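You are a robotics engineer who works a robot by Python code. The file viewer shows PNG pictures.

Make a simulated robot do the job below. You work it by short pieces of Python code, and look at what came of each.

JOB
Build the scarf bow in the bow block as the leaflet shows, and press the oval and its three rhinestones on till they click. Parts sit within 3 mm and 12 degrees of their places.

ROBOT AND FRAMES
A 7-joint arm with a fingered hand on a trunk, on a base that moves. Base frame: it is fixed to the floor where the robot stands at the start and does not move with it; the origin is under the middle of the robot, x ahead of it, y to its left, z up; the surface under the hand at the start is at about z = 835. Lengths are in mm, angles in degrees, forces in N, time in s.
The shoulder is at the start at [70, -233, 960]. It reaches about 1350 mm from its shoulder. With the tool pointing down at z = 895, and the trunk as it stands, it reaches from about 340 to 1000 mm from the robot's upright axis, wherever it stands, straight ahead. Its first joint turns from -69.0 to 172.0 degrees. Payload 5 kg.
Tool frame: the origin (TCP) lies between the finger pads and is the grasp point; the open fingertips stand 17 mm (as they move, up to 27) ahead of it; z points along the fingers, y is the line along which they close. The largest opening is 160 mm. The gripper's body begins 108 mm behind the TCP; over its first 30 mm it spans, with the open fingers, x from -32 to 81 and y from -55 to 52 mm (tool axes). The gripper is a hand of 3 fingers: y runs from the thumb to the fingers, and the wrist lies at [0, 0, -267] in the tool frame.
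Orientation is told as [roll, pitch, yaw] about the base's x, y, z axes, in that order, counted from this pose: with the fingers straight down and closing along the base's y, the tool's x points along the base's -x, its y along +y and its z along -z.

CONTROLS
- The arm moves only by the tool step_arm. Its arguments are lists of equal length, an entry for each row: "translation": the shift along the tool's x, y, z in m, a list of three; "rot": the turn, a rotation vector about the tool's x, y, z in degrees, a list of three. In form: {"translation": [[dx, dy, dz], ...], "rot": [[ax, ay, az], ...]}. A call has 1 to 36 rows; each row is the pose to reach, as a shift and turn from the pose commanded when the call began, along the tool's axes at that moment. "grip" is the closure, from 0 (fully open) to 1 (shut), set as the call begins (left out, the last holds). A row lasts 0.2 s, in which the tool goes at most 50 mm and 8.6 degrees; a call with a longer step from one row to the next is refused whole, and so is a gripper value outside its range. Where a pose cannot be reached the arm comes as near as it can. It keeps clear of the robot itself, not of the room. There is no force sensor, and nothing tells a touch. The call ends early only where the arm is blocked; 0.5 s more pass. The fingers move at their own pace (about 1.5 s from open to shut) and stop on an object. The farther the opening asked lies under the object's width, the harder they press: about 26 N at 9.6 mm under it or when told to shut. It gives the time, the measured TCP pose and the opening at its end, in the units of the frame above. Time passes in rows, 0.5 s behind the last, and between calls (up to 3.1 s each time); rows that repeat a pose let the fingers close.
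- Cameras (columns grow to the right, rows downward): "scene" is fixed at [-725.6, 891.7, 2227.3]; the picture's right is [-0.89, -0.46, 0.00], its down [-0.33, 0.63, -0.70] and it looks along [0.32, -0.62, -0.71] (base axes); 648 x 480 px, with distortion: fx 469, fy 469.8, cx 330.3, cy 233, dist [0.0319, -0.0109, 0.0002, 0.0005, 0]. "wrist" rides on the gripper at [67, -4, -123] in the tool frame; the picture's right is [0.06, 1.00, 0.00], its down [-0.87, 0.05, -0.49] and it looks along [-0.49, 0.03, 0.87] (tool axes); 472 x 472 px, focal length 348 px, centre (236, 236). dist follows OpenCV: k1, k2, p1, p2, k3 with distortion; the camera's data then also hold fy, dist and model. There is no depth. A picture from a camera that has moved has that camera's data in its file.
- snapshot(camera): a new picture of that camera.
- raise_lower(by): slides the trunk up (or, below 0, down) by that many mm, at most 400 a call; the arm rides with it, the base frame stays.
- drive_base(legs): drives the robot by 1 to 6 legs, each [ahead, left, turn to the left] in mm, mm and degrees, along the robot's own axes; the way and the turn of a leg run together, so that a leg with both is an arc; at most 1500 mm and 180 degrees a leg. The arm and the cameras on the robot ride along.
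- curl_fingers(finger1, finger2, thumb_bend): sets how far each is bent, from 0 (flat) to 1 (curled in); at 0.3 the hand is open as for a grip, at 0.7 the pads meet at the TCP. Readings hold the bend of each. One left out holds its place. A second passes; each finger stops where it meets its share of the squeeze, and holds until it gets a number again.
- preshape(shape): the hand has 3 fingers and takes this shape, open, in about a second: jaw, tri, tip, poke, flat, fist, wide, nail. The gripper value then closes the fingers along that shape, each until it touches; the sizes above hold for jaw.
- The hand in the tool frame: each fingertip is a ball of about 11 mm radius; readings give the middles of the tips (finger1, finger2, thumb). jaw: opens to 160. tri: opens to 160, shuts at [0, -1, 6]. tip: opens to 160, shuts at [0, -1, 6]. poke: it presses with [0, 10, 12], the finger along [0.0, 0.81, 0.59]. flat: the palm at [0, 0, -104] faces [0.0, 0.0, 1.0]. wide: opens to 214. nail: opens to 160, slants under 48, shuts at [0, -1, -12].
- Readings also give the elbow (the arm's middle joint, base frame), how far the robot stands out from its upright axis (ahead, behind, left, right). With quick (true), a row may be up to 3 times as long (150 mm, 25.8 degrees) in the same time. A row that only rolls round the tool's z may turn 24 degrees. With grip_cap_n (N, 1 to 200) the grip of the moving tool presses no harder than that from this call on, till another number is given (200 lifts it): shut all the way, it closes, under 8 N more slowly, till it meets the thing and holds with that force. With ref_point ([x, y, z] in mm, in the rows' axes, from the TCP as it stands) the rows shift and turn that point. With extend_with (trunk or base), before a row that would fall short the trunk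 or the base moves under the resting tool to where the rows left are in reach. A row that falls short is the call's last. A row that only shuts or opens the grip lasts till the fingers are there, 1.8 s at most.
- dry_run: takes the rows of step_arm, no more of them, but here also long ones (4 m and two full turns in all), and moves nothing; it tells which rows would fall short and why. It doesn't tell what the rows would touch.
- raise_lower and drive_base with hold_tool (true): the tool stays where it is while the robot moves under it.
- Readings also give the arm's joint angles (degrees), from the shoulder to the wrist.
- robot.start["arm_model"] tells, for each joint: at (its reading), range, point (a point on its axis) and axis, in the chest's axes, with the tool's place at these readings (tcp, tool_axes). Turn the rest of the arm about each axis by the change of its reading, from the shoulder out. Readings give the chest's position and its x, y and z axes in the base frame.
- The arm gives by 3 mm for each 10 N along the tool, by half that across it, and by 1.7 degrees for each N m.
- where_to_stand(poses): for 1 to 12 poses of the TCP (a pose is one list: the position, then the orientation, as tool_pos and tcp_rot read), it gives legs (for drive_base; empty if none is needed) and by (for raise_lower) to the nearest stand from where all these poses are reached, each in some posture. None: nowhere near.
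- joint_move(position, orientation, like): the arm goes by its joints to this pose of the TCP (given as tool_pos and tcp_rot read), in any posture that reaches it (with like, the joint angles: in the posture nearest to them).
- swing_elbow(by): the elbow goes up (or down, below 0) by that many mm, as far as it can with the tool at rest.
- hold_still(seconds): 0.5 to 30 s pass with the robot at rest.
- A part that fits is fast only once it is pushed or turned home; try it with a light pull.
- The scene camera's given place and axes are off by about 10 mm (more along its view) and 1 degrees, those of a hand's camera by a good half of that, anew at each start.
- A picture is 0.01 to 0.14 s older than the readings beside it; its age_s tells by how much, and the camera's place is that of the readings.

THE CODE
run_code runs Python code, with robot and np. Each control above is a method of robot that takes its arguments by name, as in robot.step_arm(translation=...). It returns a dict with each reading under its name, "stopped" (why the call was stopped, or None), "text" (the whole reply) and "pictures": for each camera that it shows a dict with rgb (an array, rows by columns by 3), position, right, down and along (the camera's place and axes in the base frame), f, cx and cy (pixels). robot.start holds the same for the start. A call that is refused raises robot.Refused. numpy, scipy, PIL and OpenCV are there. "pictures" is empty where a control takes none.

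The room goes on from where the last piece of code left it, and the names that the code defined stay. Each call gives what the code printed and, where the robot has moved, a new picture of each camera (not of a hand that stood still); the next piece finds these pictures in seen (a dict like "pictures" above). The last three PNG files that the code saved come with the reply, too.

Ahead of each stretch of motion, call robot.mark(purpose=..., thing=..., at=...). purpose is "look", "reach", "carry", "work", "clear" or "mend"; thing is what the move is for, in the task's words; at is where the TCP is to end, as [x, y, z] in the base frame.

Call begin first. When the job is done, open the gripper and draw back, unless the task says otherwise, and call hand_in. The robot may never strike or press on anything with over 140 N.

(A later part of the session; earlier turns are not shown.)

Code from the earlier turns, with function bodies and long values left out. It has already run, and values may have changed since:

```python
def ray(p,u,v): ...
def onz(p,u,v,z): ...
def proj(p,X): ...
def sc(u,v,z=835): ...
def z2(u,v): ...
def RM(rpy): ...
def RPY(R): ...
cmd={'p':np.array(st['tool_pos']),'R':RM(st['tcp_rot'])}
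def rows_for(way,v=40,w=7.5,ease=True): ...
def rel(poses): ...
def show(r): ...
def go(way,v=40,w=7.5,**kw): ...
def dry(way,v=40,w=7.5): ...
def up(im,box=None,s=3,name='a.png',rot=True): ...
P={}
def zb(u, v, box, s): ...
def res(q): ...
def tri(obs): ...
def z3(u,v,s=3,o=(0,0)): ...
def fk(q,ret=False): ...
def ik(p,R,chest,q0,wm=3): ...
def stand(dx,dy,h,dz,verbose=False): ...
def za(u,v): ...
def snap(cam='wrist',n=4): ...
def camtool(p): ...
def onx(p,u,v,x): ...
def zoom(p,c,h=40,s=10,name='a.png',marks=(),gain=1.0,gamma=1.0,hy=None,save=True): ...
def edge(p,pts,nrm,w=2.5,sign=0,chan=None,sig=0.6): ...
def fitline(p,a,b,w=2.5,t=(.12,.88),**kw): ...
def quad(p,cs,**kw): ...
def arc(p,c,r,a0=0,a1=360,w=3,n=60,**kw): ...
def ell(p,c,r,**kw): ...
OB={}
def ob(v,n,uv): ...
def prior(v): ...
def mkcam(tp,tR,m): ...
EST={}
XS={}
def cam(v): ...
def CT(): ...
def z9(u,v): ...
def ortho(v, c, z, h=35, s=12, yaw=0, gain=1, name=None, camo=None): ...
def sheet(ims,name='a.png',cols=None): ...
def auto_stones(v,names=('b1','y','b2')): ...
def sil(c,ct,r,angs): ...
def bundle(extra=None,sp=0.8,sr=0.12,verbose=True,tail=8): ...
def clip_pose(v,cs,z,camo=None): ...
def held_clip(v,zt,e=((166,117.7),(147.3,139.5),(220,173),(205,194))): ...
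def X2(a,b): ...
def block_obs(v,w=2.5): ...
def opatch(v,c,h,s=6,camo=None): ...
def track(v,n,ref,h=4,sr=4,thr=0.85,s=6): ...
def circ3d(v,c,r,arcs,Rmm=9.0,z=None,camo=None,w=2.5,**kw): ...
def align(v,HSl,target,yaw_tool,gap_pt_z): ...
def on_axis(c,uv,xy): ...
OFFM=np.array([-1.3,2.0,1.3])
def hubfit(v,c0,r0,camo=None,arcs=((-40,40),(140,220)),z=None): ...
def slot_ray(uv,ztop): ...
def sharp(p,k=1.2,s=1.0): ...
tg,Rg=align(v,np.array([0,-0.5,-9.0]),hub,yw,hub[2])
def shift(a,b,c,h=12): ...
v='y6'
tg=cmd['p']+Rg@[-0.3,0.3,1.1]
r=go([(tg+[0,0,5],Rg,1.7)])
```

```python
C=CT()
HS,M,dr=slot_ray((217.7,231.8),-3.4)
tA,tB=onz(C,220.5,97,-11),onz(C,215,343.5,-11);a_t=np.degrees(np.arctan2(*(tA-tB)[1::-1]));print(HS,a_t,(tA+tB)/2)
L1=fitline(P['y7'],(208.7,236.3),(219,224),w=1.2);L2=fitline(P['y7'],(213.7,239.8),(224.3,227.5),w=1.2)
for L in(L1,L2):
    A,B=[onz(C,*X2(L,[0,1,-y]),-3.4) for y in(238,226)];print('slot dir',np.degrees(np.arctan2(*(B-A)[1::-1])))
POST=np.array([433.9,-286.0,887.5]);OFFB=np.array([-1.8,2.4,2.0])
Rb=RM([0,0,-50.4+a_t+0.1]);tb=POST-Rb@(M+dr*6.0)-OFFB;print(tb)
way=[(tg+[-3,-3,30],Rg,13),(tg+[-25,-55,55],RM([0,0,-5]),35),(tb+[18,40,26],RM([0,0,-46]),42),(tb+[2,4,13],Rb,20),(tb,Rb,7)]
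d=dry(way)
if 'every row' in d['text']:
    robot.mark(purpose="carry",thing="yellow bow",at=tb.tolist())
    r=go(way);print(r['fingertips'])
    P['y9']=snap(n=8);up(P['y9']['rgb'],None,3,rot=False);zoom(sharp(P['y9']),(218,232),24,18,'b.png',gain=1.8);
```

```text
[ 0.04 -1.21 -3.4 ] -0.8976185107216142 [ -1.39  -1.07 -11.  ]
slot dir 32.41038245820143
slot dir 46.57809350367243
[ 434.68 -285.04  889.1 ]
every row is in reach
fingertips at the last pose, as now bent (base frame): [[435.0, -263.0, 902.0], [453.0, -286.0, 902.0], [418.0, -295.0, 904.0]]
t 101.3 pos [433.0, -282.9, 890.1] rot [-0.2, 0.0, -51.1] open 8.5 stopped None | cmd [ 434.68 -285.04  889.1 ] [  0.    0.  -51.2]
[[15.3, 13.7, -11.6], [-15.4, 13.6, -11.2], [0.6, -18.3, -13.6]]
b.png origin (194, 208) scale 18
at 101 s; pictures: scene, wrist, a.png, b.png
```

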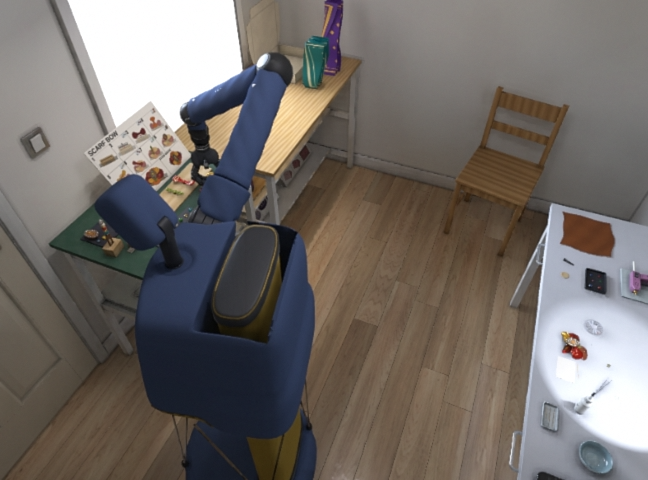

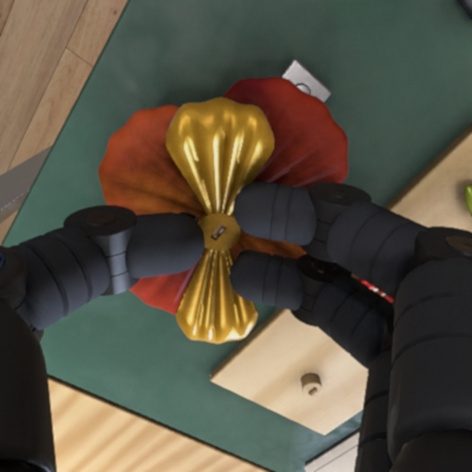

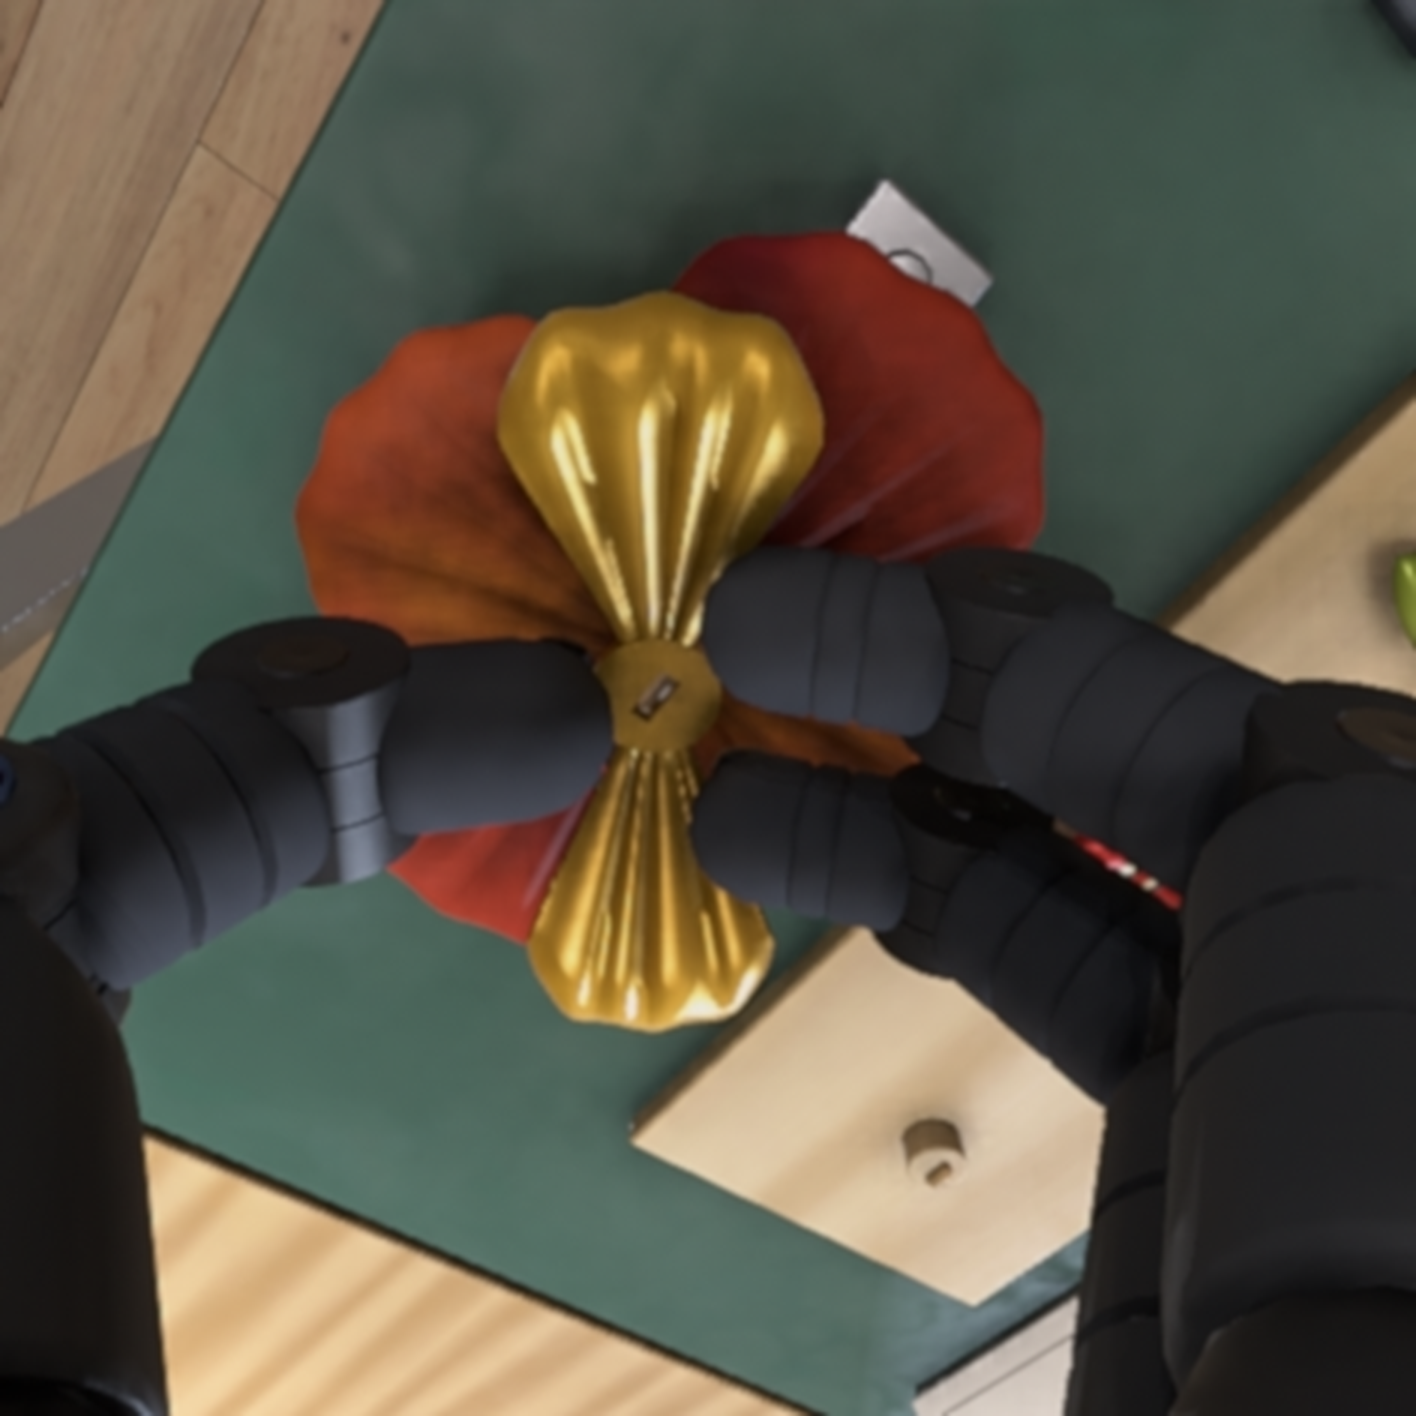

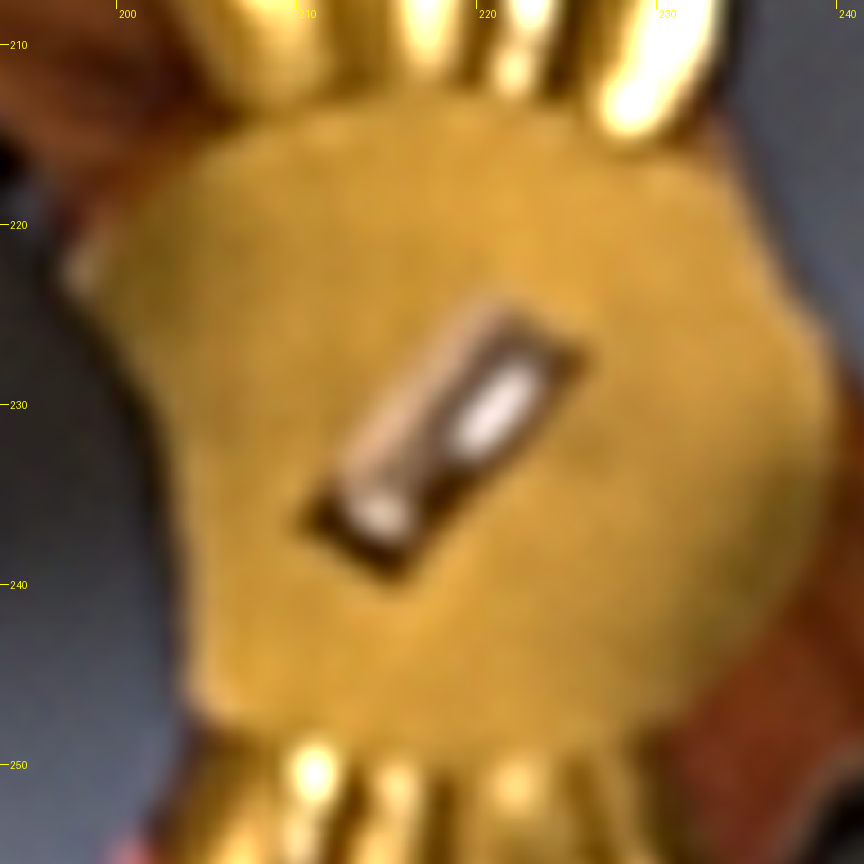

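```python
v='y9'
ob(v,'tab2',z3(885,179));ob(v,'tab3',z3(994,280));ob(v,'woodn',z3(631,1139));ob(v,'woodc',z3(974,1305));ob(v,'leafBR',z3(914,1407))
p=P[v];T1=fitline(p,z3(885,179),z3(994,280),w=1.5);T2=fitline(p,z3(885,179),z3(847,229),w=1.2);T3=fitline(p,z3(994,280),z3(976,303),w=1.2)
ob(v,'tab2',X2(T1,T2));print(OB['tab2'][v],OB['tab3'][v],X2(T1,T3))
ob('o9','post',(208.6,244.3));ob('r8','post',(207,259.2));ob('o5','post',(212.7,242.2));ob('o6','post',(206.3,240.0))
bundle(tail=2)
POST=XS['post'].copy();print(POST,onz(cam('o9'),208.6,244.3,POST[2]))
HS,M,dr=slot_ray((218.1,232.0),-3.4)
tp,tR=EST[v];c=cam(v);pt=tR.T@(POST-tp);print('post in tool',pt,'wanted',M+dr*(pt[2]-M[2]))
u=np.array([np.cos(np.radians(94.6)),np.sin(np.radians(94.6)),0]);n_=np.array([-u[1],u[0],0])
zoom(P['y9'],(218,232),16,26,'b.png',gain=1.6,marks=[proj(c,POST+u*a+n_*b_) for a in(-2.5,0,2.5) for b_ in(-.75,.75)]+[(*proj(C,M),(255,0,0))]);
```

```text
[294.37  59.54] [331.  93.] [330.8   92.86]
mount [ 2.46  4.25 -5.03 -0.03  0.4   0.2  -0.04] +- [0.32 0.32 0.44 0.08 0.07 0.06 0.1 ] cost 152.9
tabc [816.89 263.13 832.85] max err 1.3 hi
leafBR [ 673.51 -444.22  841.87] max err 1.3 y9
grid1 [ 663.52 -284.86  847.61] max err 1.0 leaf
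yhub [548.76 -24.05 855.58] max err 1.1 c1
y6 est-cmd [-1.75  1.7   2.07] [ 0.08 -0.02 -0.32]
y9 est-cmd [-2.54  1.81  0.64] [-0.1   0.19  0.15]
[ 433.63 -286.25  888.12] [ 433.66 -286.18  888.12]
post in tool [-3.28 -0.73  1.63] wanted [-2.26 -1.11  1.63]
b.png origin (202, 216) scale 26
at 101 s; pictures: b.png
```

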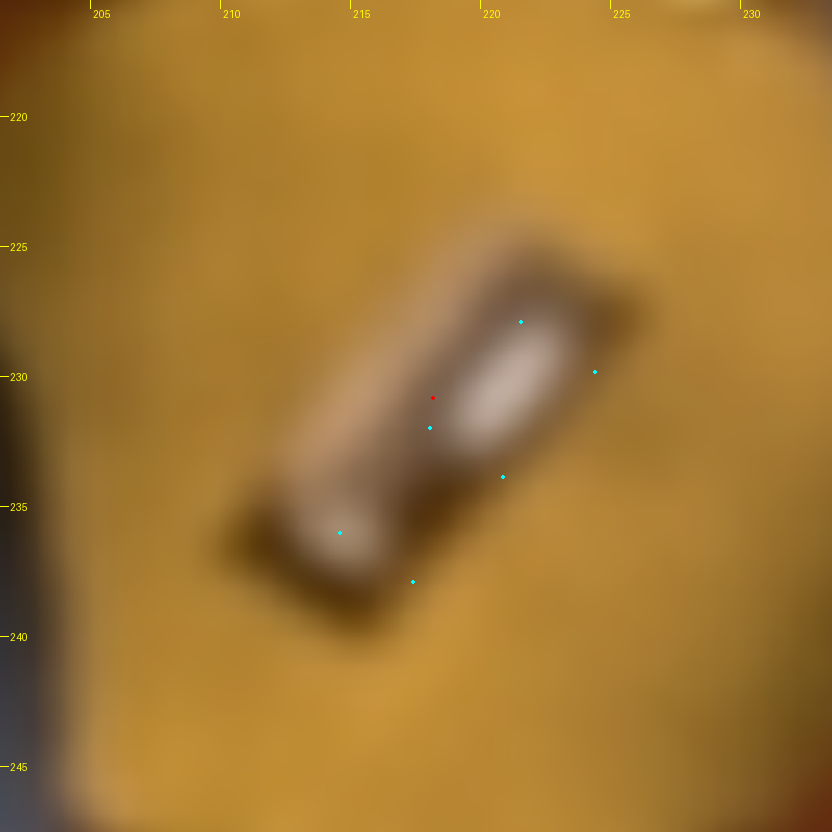

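```python
Rb=cmd['R'];tb=cmd['p']+Rb@np.array([-0.9,0.4,0])
robot.mark(purpose="carry",thing="yellow bow",at=(tb+Rb@dr*4.0-[0,0,1]).tolist())
r=go([(tb+Rb@dr*0.8,Rb),(tb+Rb@dr*4.0,Rb,1.6),(tb+Rb@dr*4.0-[0,0,1.0],Rb)])
v='y10';P[v]=snap(n=8);sheet([zoom(P[v],(218,232),16,20,save=False,gain=1.5),zoom(P[v],(218,215),100,3,save=False,gain=1.2,hy=140)]);print(r['fingertips'])
for c_ in [(178,118),(250,122),(183,328),(240,328)]: print(c_,shift('y9',v,c_))
```

```text
t 102.6 pos [435.1, -284.8, 885.4] rot [-0.2, 0.0, -51.1] open 8.5 stopped None | cmd [ 436.89 -287.25  884.1 ] [  0.    0.  -51.2]
[[15.3, 13.7, -11.6], [-15.4, 13.6, -11.2], [0.6, -18.3, -13.6]]
(178, 118) (array([ 0.04, -0.04]), 1.0)
(250, 122) (array([-0., -0.]), 1.0)
(183, 328) (array([ 0.01, -0.08]), 1.0)
(240, 328) (array([ 0.  , -0.05]), 1.0)
at 103 s; pictures: scene, wrist, a.png
```

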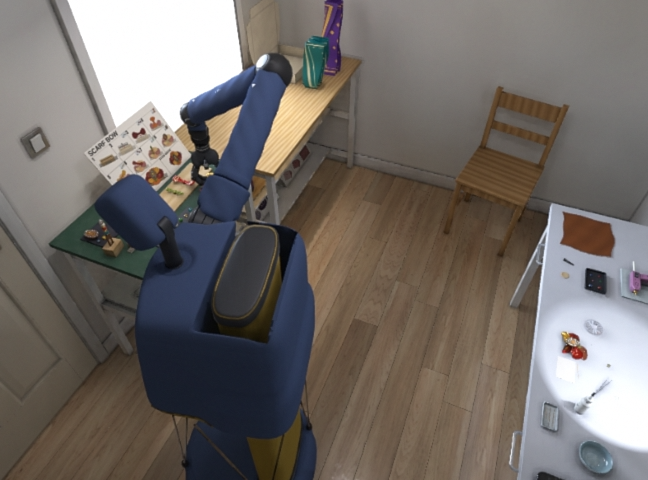

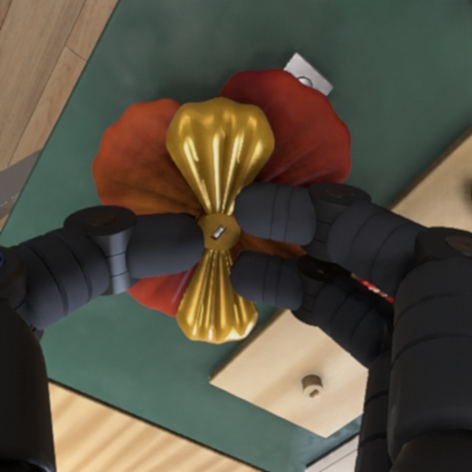

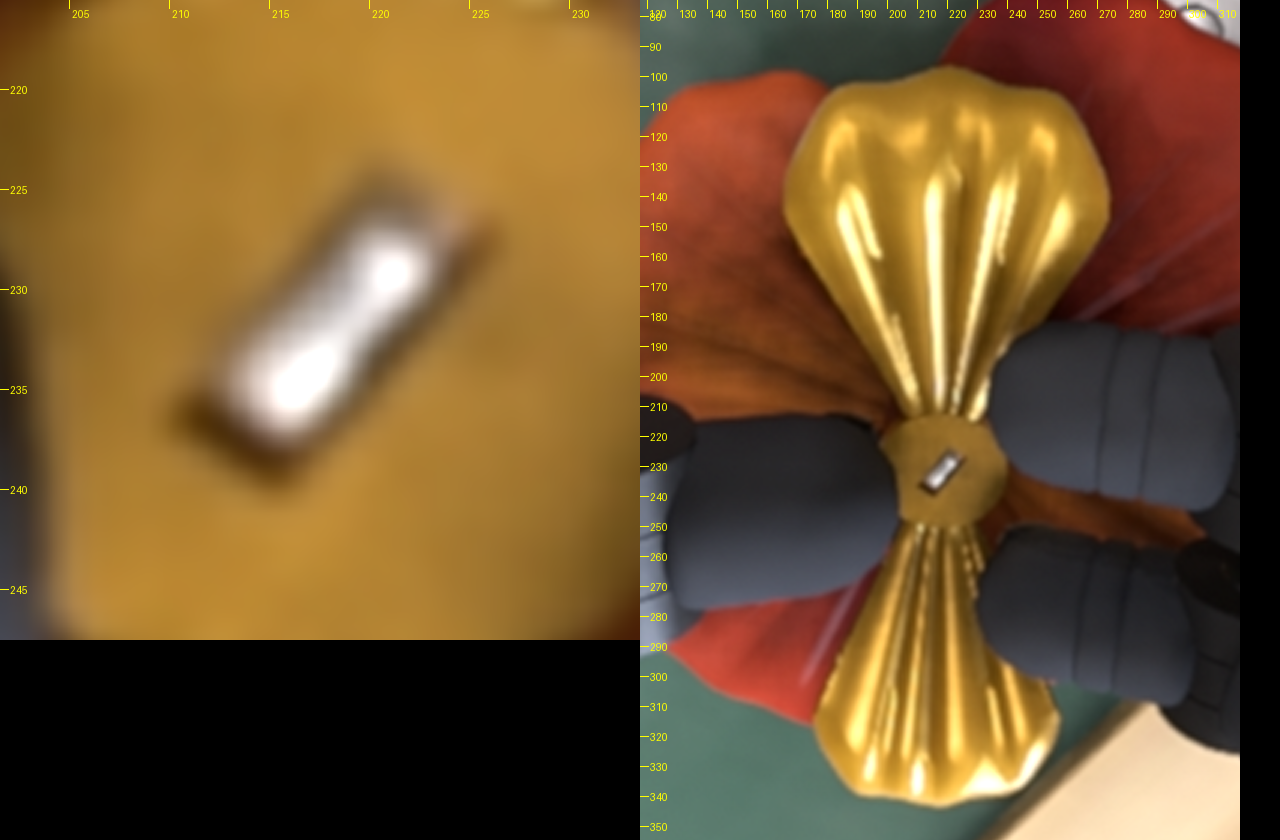

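```python
tb=cmd['p']-[0,0,7.5]
robot.mark(purpose="carry",thing="yellow bow",at=tb.tolist())
r=go([(tb,Rb,1.9)]);print(r['chest axes'],r['fingertips'])
P['y11']=snap()
for c_ in [(178,118),(250,122),(183,328),(240,328)]: print(c_,shift('y10','y11',c_))
robot.mark(purpose="clear",thing="yellow bow",at=(tb+[0,0,2]).tolist())
r=go([(tb,Rb),(tb,Rb),(tb+[0,0,0.5],Rb),(tb+[0,0,2],Rb)],grip=0.79)
P['y12']=snap();sheet([zoom(P[v],(218,205),160,2,save=False,gain=1.3,hy=150) for v in('y11','y12')]+[zoom(P[v],(218,232),32,10,save=False,gain=1.5) for v in('y11','y12')],cols=2)
```

```text
t 103.6 pos [433.9, -285.1, 877.7] rot [-0.2, 0.0, -51.1] open 8.5 stopped None | cmd [ 436.89 -287.25  876.6 ] [  0.    0.  -51.2]
[[0.9492, 0.3148, -0.0009], [-0.3148, 0.9491, 0.0065], [0.0029, -0.0059, 1.0]] [[15.3, 13.7, -11.6], [-15.4, 13.6, -11.2], [0.6, -18.3, -13.6]]
(178, 118) (array([-0.08,  0.29]), 0.98)
(250, 122) (array([-0.03,  0.09]), 1.0)
(183, 328) (array([ 0.05, -0.09]), 1.0)
(240, 328) (array([ 0.02, -0.02]), 1.0)
t 105.7 pos [434.4, -284.0, 880.9] rot [-0.2, -0.1, -51.1] open 31.3 stopped None | cmd [ 436.89 -287.25  878.6 ] [  0.    0.  -51.2]
at 106 s; pictures: scene, wrist, a.png
```

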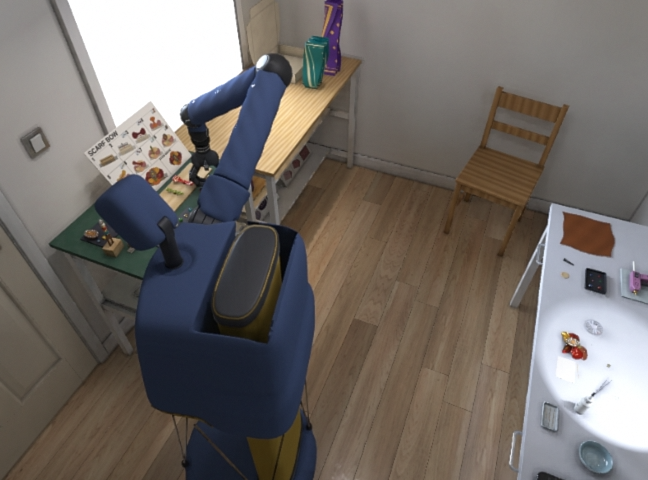

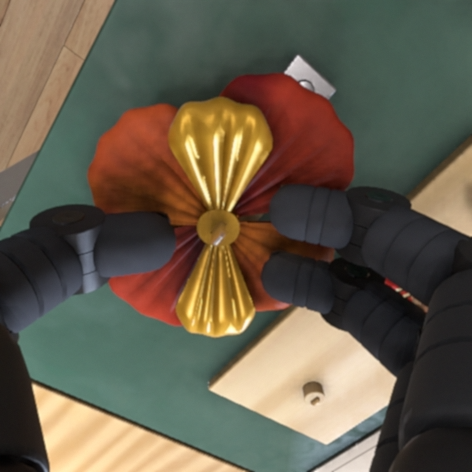

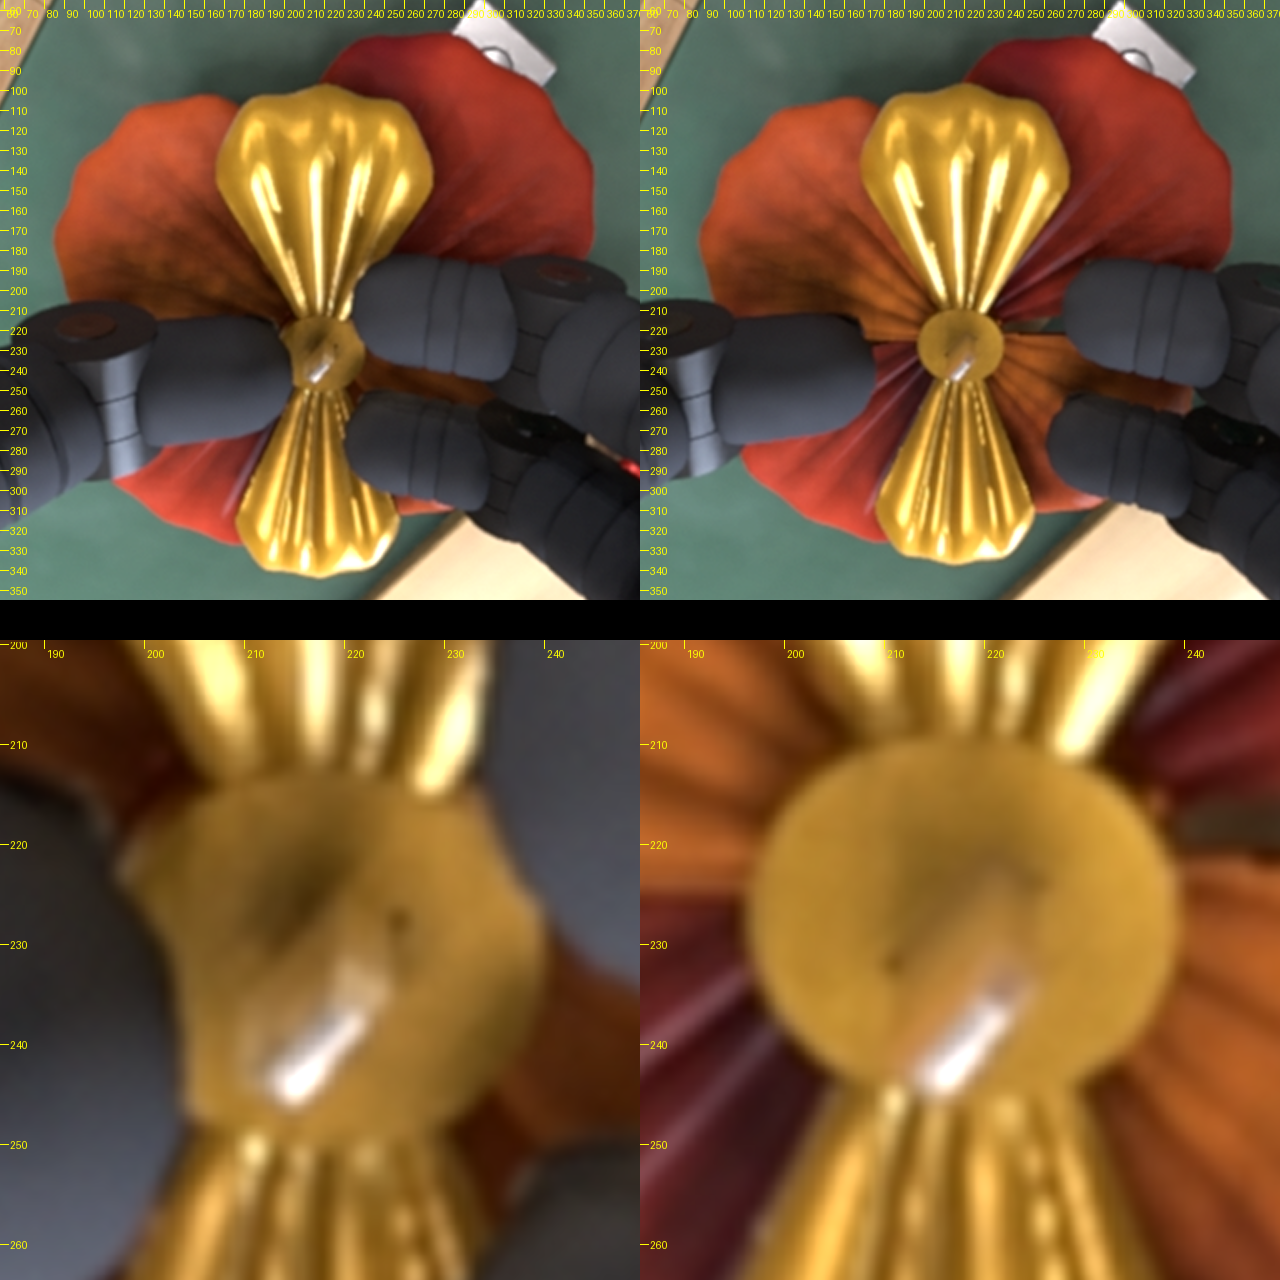

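```python
v='y12'
for n in('tab2','tab3','woodn','woodc'): track(v,n,'y9',h=4,sr=4,thr=.7)
ob(v,'post',(218.4,240.0))
bundle(tail=1);POST=XS['post'].copy();print(POST)
for vv,hubuv,postuv in [('r8',(210.3,236.5),(207,259.2)),('o9',(210.5,226.5),(208.6,244.3)),('y12',(218,228),(218.4,240))]:
    c=cam(vv);pp=onz(c,*postuv,POST[2]);print(vv,pp,'hub top',on_axis(c,hubuv,pp),hubfit(vv,hubuv,21.7,c))
sheet([zoom(sharp(P['o9']),proj(cam('o9'),XS[n]),18,18,save=False,gain=1.4) for n in('ghub','phub','peg')]+[zoom(sharp(P['y12']),proj(cam('y12'),XS['peg']),18,18,save=False,gain=1.1)],cols=2)
```

```text
tab2 [0.38 0.35] 1.0
   tab3 [0.47 0.48] 0.99
   woodn [ 0.99 -0.82] 0.99
   woodc [ 2.07 -1.05] 1.0
mount [ 2.35  4.12 -5.01  0.    0.43  0.2  -0.05] +- [0.32 0.3  0.43 0.08 0.07 0.06 0.1 ] cost 157.0
tabc [816.84 263.14 832.76] max err 1.3 hi
leafBR [ 673.35 -444.19  841.93] max err 1.3 y9
grid1 [ 663.52 -284.85  847.53] max err 1.1 leaf
yhub [548.76 -24.09 855.6 ] max err 1.1 c1
post [ 433.8  -286.22  888.09] max err 1.1 b5
y12 est-cmd [-2.88  2.55  1.41] [-0.13  0.02  0.26]
[ 433.8  -286.22  888.09]
r8 [ 433.85 -286.2   888.09] hub top [ 433.56 -286.2   871.4 ] (array([ 433.55, -286.69,  872.45]), np.float64(0.2858391844356696))
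o9 [ 433.82 -286.16  888.09] hub top [ 433.82 -286.21  873.62] (array([ 431.74, -286.12,  877.91]), np.float64(0.07001257098748774))
y12 [ 433.96 -286.18  888.09] hub top [ 433.54 -286.5   878.07] (array([ 432.88, -285.73,  879.95]), np.float64(0.07532483471141958))
at 106 s; pictures: a.png
```

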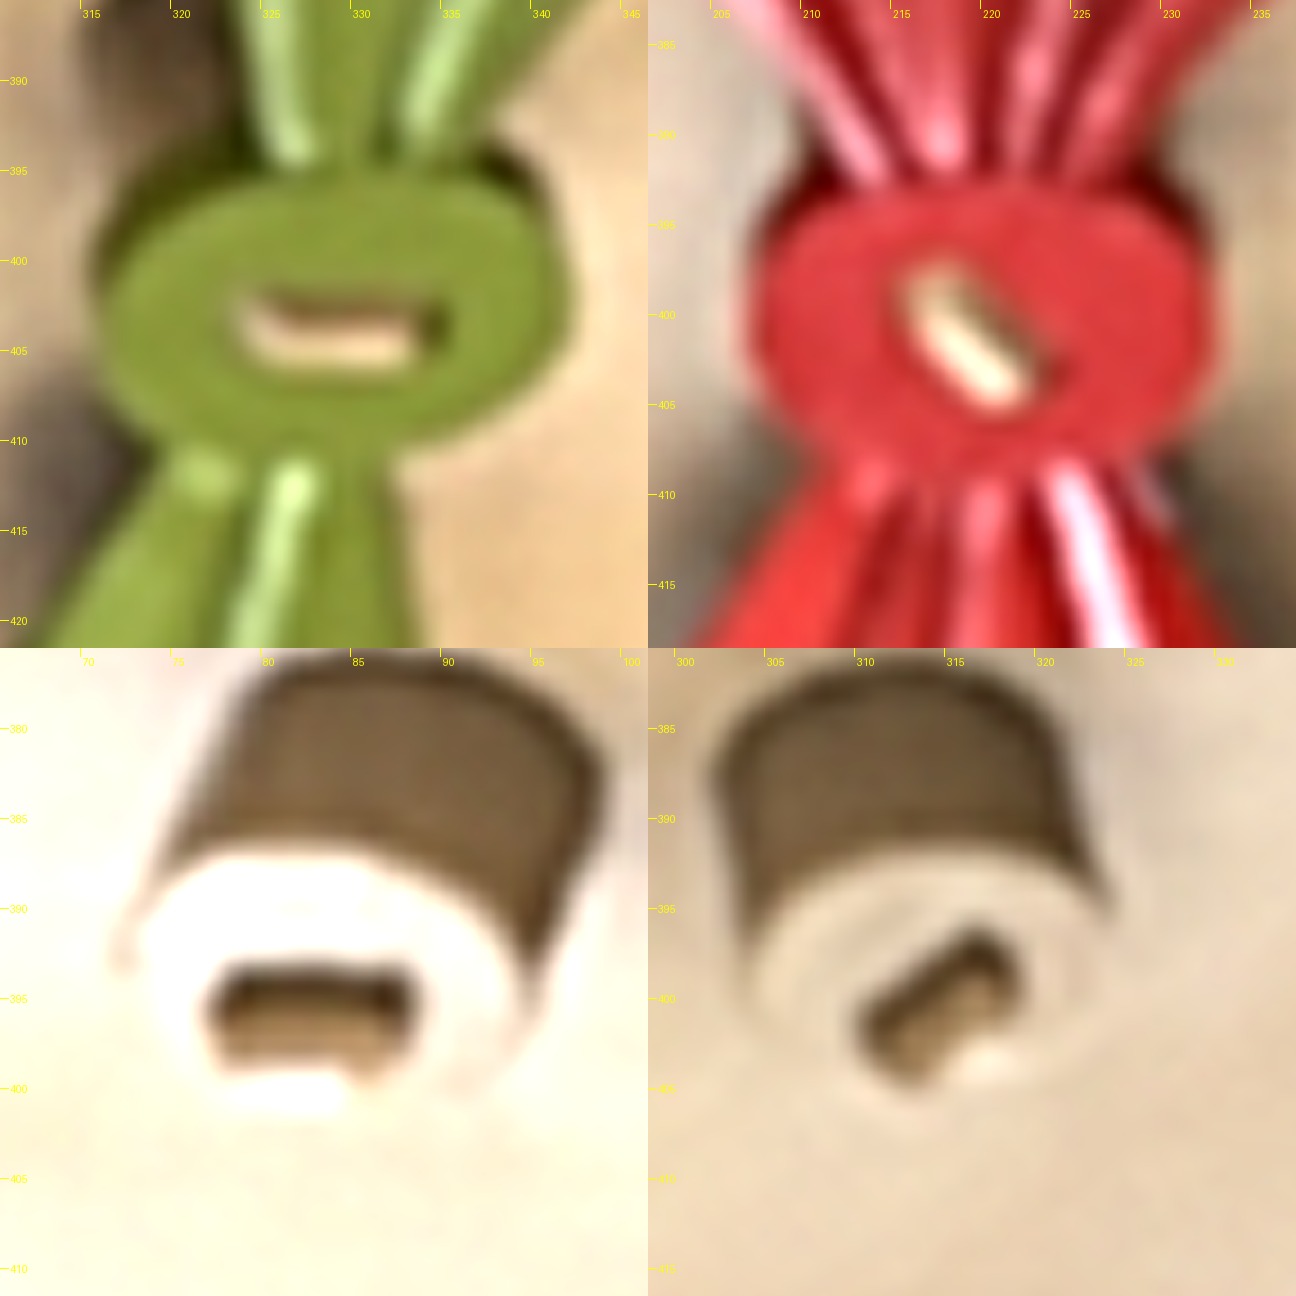

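```python
robot.mark(purpose="clear",thing="yellow bow",at=(cmd['p']+[0,0,24]).tolist())
Rg=RM([0,0,5.5]);t1=XS['phub']-Rg@[0,-1,0];t1[2]=878;t1=t1-OFFM
way=[(cmd['p']+[0,0,22],Rb,11),(cmd['p']+[30,5,32],RM([0,0,-37]),30),(t1+[-15,-3,22],RM([0,0,0]),30),(t1+[-2,0,8],Rg,14),(t1,Rg,9)]
d=dry(way)
if 'every row' in d['text']:
    robot.mark(purpose="reach",thing="patterned red bow",at=t1.tolist())
    r=go(way,grip=0.82);print(r['fingertips'])
    P['p1']=snap();up(P['p1']['rgb'],None,3,rot=False)
```

```text
every row is in reach
fingertips at the last pose, as now bent (base frame): [[556.0, -239.0, 889.0], [586.0, -236.0, 889.0], [576.0, -293.0, 892.0]]
t 108.6 pos [573.5, -263.8, 879.5] rot [0.1, -0.1, 5.3] open 28.1 stopped None | cmd [ 575.1  -265.86  876.7 ] [0.  0.  5.5]
[[14.8, 24.8, -12.4], [-14.7, 24.8, -12.3], [-0.3, -26.0, -13.2]]
at 109 s; pictures: scene, wrist, a.png
```

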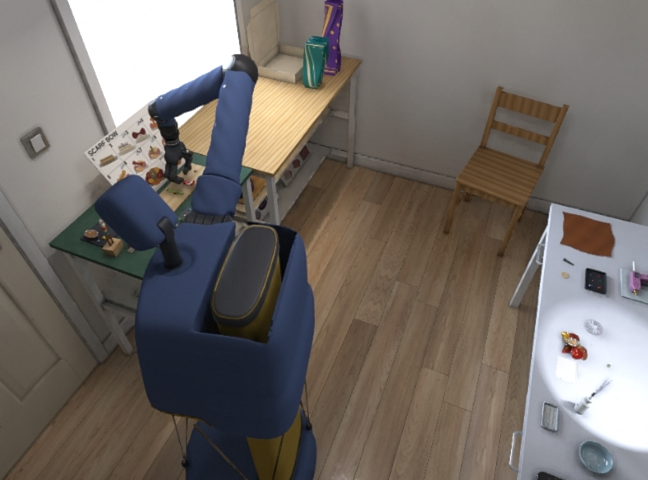

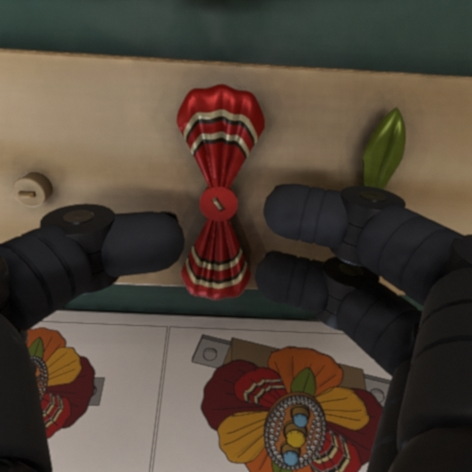

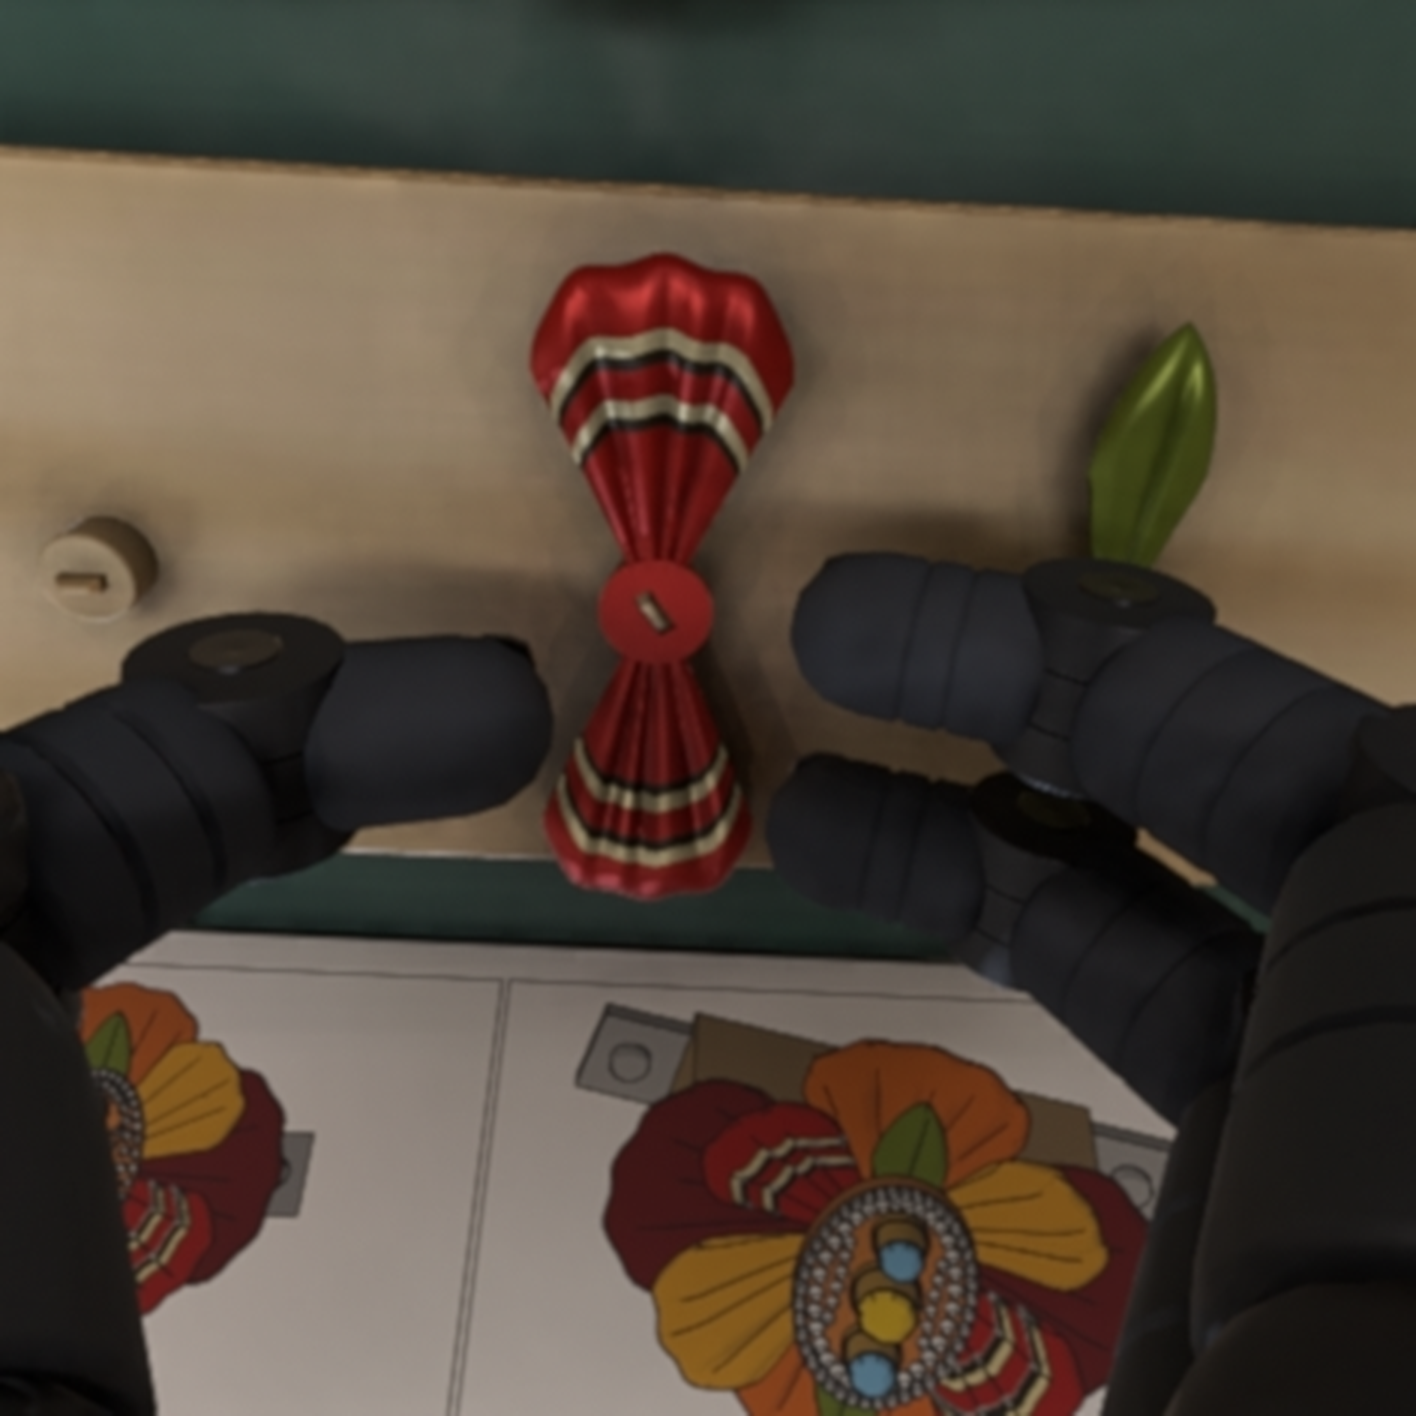

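```python
v='p1'
ob(v,'phub',z3(655,613));ob(v,'grid1',z3(506,980));ob(v,'gtip2',z3(1191,321))
ob(v,'lf1',z3(608,1004));XS['lf1']=onz(cam(v),*z3(608,1004),852)
ob(v,'opeg',z3(100,568));XS['opeg']=onz(cam(v),*z3(100,568),851)
bundle(tail=1);c=cam(v);print(XS['phub'],hubfit(v,z3(656,611),19.3,c))
hub=XS['phub'].copy();tA,tB=onz(c,*z3(665,252),hub[2]+8),onz(c,*z3(646,900),hub[2]+8);yw=np.degrees(np.arctan2(*(tB-tA)[1::-1]));print(yw,(tA+tB)/2)
hub=onz(c,*z3(656,612),855.5)
tg,Rg=align(v,np.array([0,-1.2,-3.4]),hub,yw,855.5);print(tg,RPY(Rg))
assert np.linalg.norm(tg[:2]-cmd['p'][:2])<5 and 847<tg[2]<854
robot.mark(purpose="reach",thing="patterned red bow",at=tg.tolist())
r=go([(tg+[0,0,13],Rg,12),(tg+[0,0,4],Rg,5),(tg,Rg,2)])
v='p2';P[v]=snap();zoom(P[v],(215,225),80,5,hy=135,gain=1.3);print(r['fingertips'])
for n in('grid1','lf1'): track(v,n,'p1',h=4,sr=4,thr=.7)
track(v,'phub','p1',h=7,sr=4);track(v,'gtip2','p1',h=5,sr=4)
bundle(tail=2);print('hub in tool',EST[v][1].T@(XS['phub']-EST[v][0]),XS['phub'],hubfit(v,OB['phub'][v],22))
```

```text
mount [ 2.35  4.15 -5.02  0.01  0.43  0.21 -0.05] +- [0.32 0.3  0.43 0.08 0.07 0.05 0.1 ] cost 159.8
tabc [816.87 263.14 832.77] max err 1.3 hi
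leafBR [ 673.36 -444.24  841.92] max err 1.3 y9
grid1 [ 663.68 -284.76  847.41] max err 1.2 leaf
yhub [548.78 -24.09 855.5 ] max err 1.1 c1
post [ 433.79 -286.27  888.08] max err 1.1 b5
p1 est-cmd [-1.66  3.04  2.55] [ 0.13 -0.04 -0.23]
[ 573.76 -264.97  855.  ] (array([ 572.51, -265.11,  857.65]), np.float64(0.0626792723851262))
5.813364263793458 [ 572.79 -265.06  863.  ]
[ 574.86 -266.76  849.55] [0.   0.   6.05]
t 110.2 pos [573.3, -264.7, 850.6] rot [0.1, 0.1, 5.8] open 28.1 stopped None | cmd [ 574.86 -266.76  849.55] [0.   0.   6.05]
a.png origin (135, 90) scale 5
[[14.8, 24.8, -12.4], [-14.7, 24.8, -12.3], [-0.3, -26.0, -13.2]]
   grid1 [ 0.18 -1.22] 0.97
   lf1 [-0.19 -1.27] 0.99
   phub [ 0.49 -1.31] 0.92
   gtip2 [ 0.22 -1.54] 0.99
mount [ 2.37  4.2  -5.05  0.01  0.42  0.21 -0.05] +- [0.32 0.29 0.43 0.08 0.07 0.05 0.1 ] cost 161.8
tabc [816.89 263.14 832.79] max err 1.3 hi
leafBR [ 673.36 -444.31  841.94] max err 1.3 y9
grid1 [ 663.74 -284.77  847.37] max err 1.2 leaf
yhub [548.79 -24.09 855.44] max err 1.1 c1
post [ 433.78 -286.31  888.07] max err 1.1 b5
p1 est-cmd [-1.61  2.95  2.56] [ 0.13 -0.03 -0.2 ]
p2 est-cmd [-1.47  2.58  0.93] [ 0.07  0.1  -0.3 ]
hub in tool [-0.42 -0.9  -4.41] [ 573.91 -265.04  854.89] (array([ 1.26, -0.98, -7.  ]), np.float64(0.11123770261571958))
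at 110 s; pictures: scene, wrist, a.png
```

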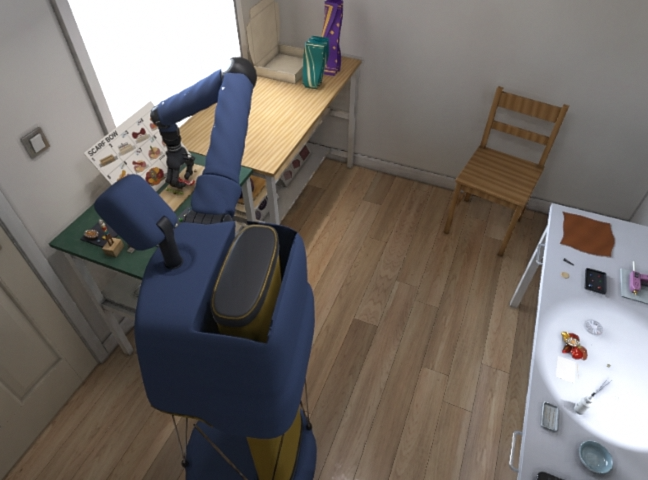

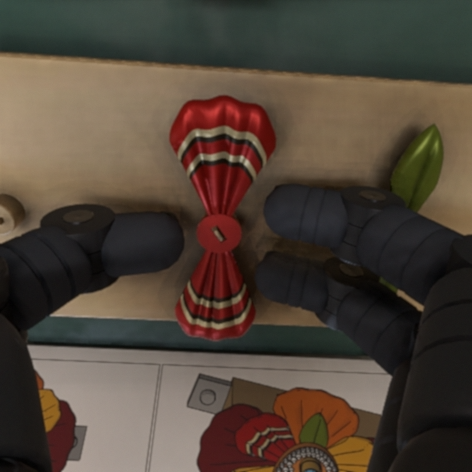

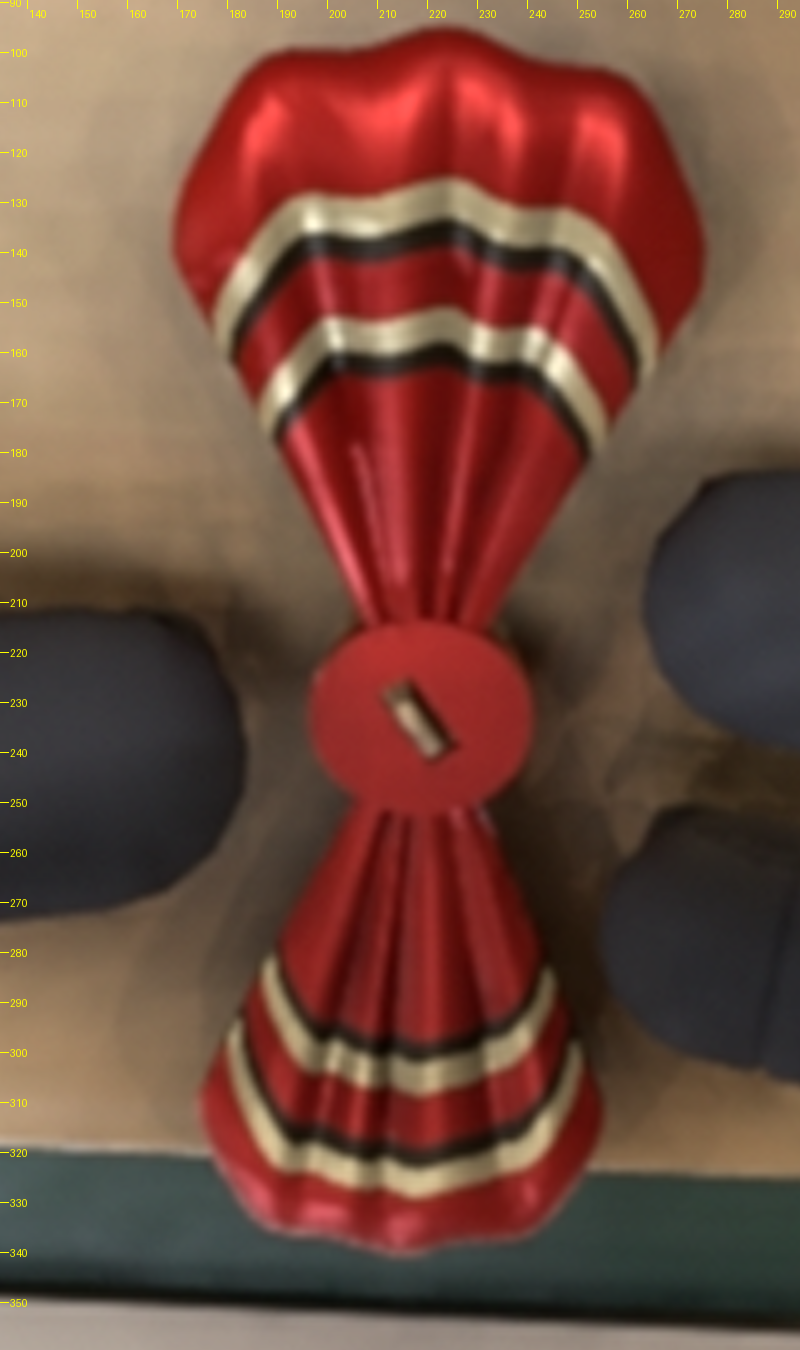

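```python
tg=cmd['p']+Rg@[-0.3,0.2,-1.4]
r=go([(tg,Rg)])
r=go([(tg,Rg)],grip=1,grip_cap_n=5.0);print(r['fingertips'])
P['p3']=snap()
robot.mark(purpose="carry",thing="patterned red bow",at=(tg+[0,0,6]).tolist())
r=go([(tg+[0,0,6],Rg,2)]);print(r['fingertips'])
P['p4']=snap()
for c_ in [(218,232),(195,130),(250,135),(190,318),(240,318)]: print(c_,shift('p3','p4',c_))
sheet([zoom(P[v],(220,220),80,4,hy=135,gain=1.4,save=False) for v in('p3','p4')]);zoom(P['p4'],(218,232),20,20,'b.png',gain=2);
```

```text
t 110.8 pos [571.6, -264.2, 852.3] rot [0.1, 0.0, 5.8] open 28.1 stopped None | cmd [ 575.14 -266.53  850.95] [0.   0.   6.05]
t 112.2 pos [571.7, -264.3, 851.9] rot [0.1, 0.1, 5.8] open 9.1 stopped None | cmd [ 575.14 -266.53  850.95] [0.   0.   6.05]
[[15.6, 14.2, -11.9], [-15.2, 12.3, -12.2], [-0.2, -18.6, -13.0]]
t 113.2 pos [573.0, -263.4, 859.6] rot [0.1, 0.0, 5.8] open 8.4 stopped None | cmd [ 575.14 -266.53  856.95] [0.   0.   6.05]
[[14.7, 13.6, -11.4], [-15.2, 12.3, -12.2], [-0.2, -18.6, -13.0]]
(218, 232) (array([-0.83, -0.39]), 0.81)
(195, 130) (array([-0.09, -0.13]), 1.0)
(250, 135) (array([-0.09, -0.12]), 0.99)
(190, 318) (array([-0.22, -0.61]), 0.98)
(240, 318) (array([ 0.03, -0.75]), 0.99)
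b.png origin (198, 212) scale 20
at 113 s; pictures: scene, wrist, a.png, b.png
```

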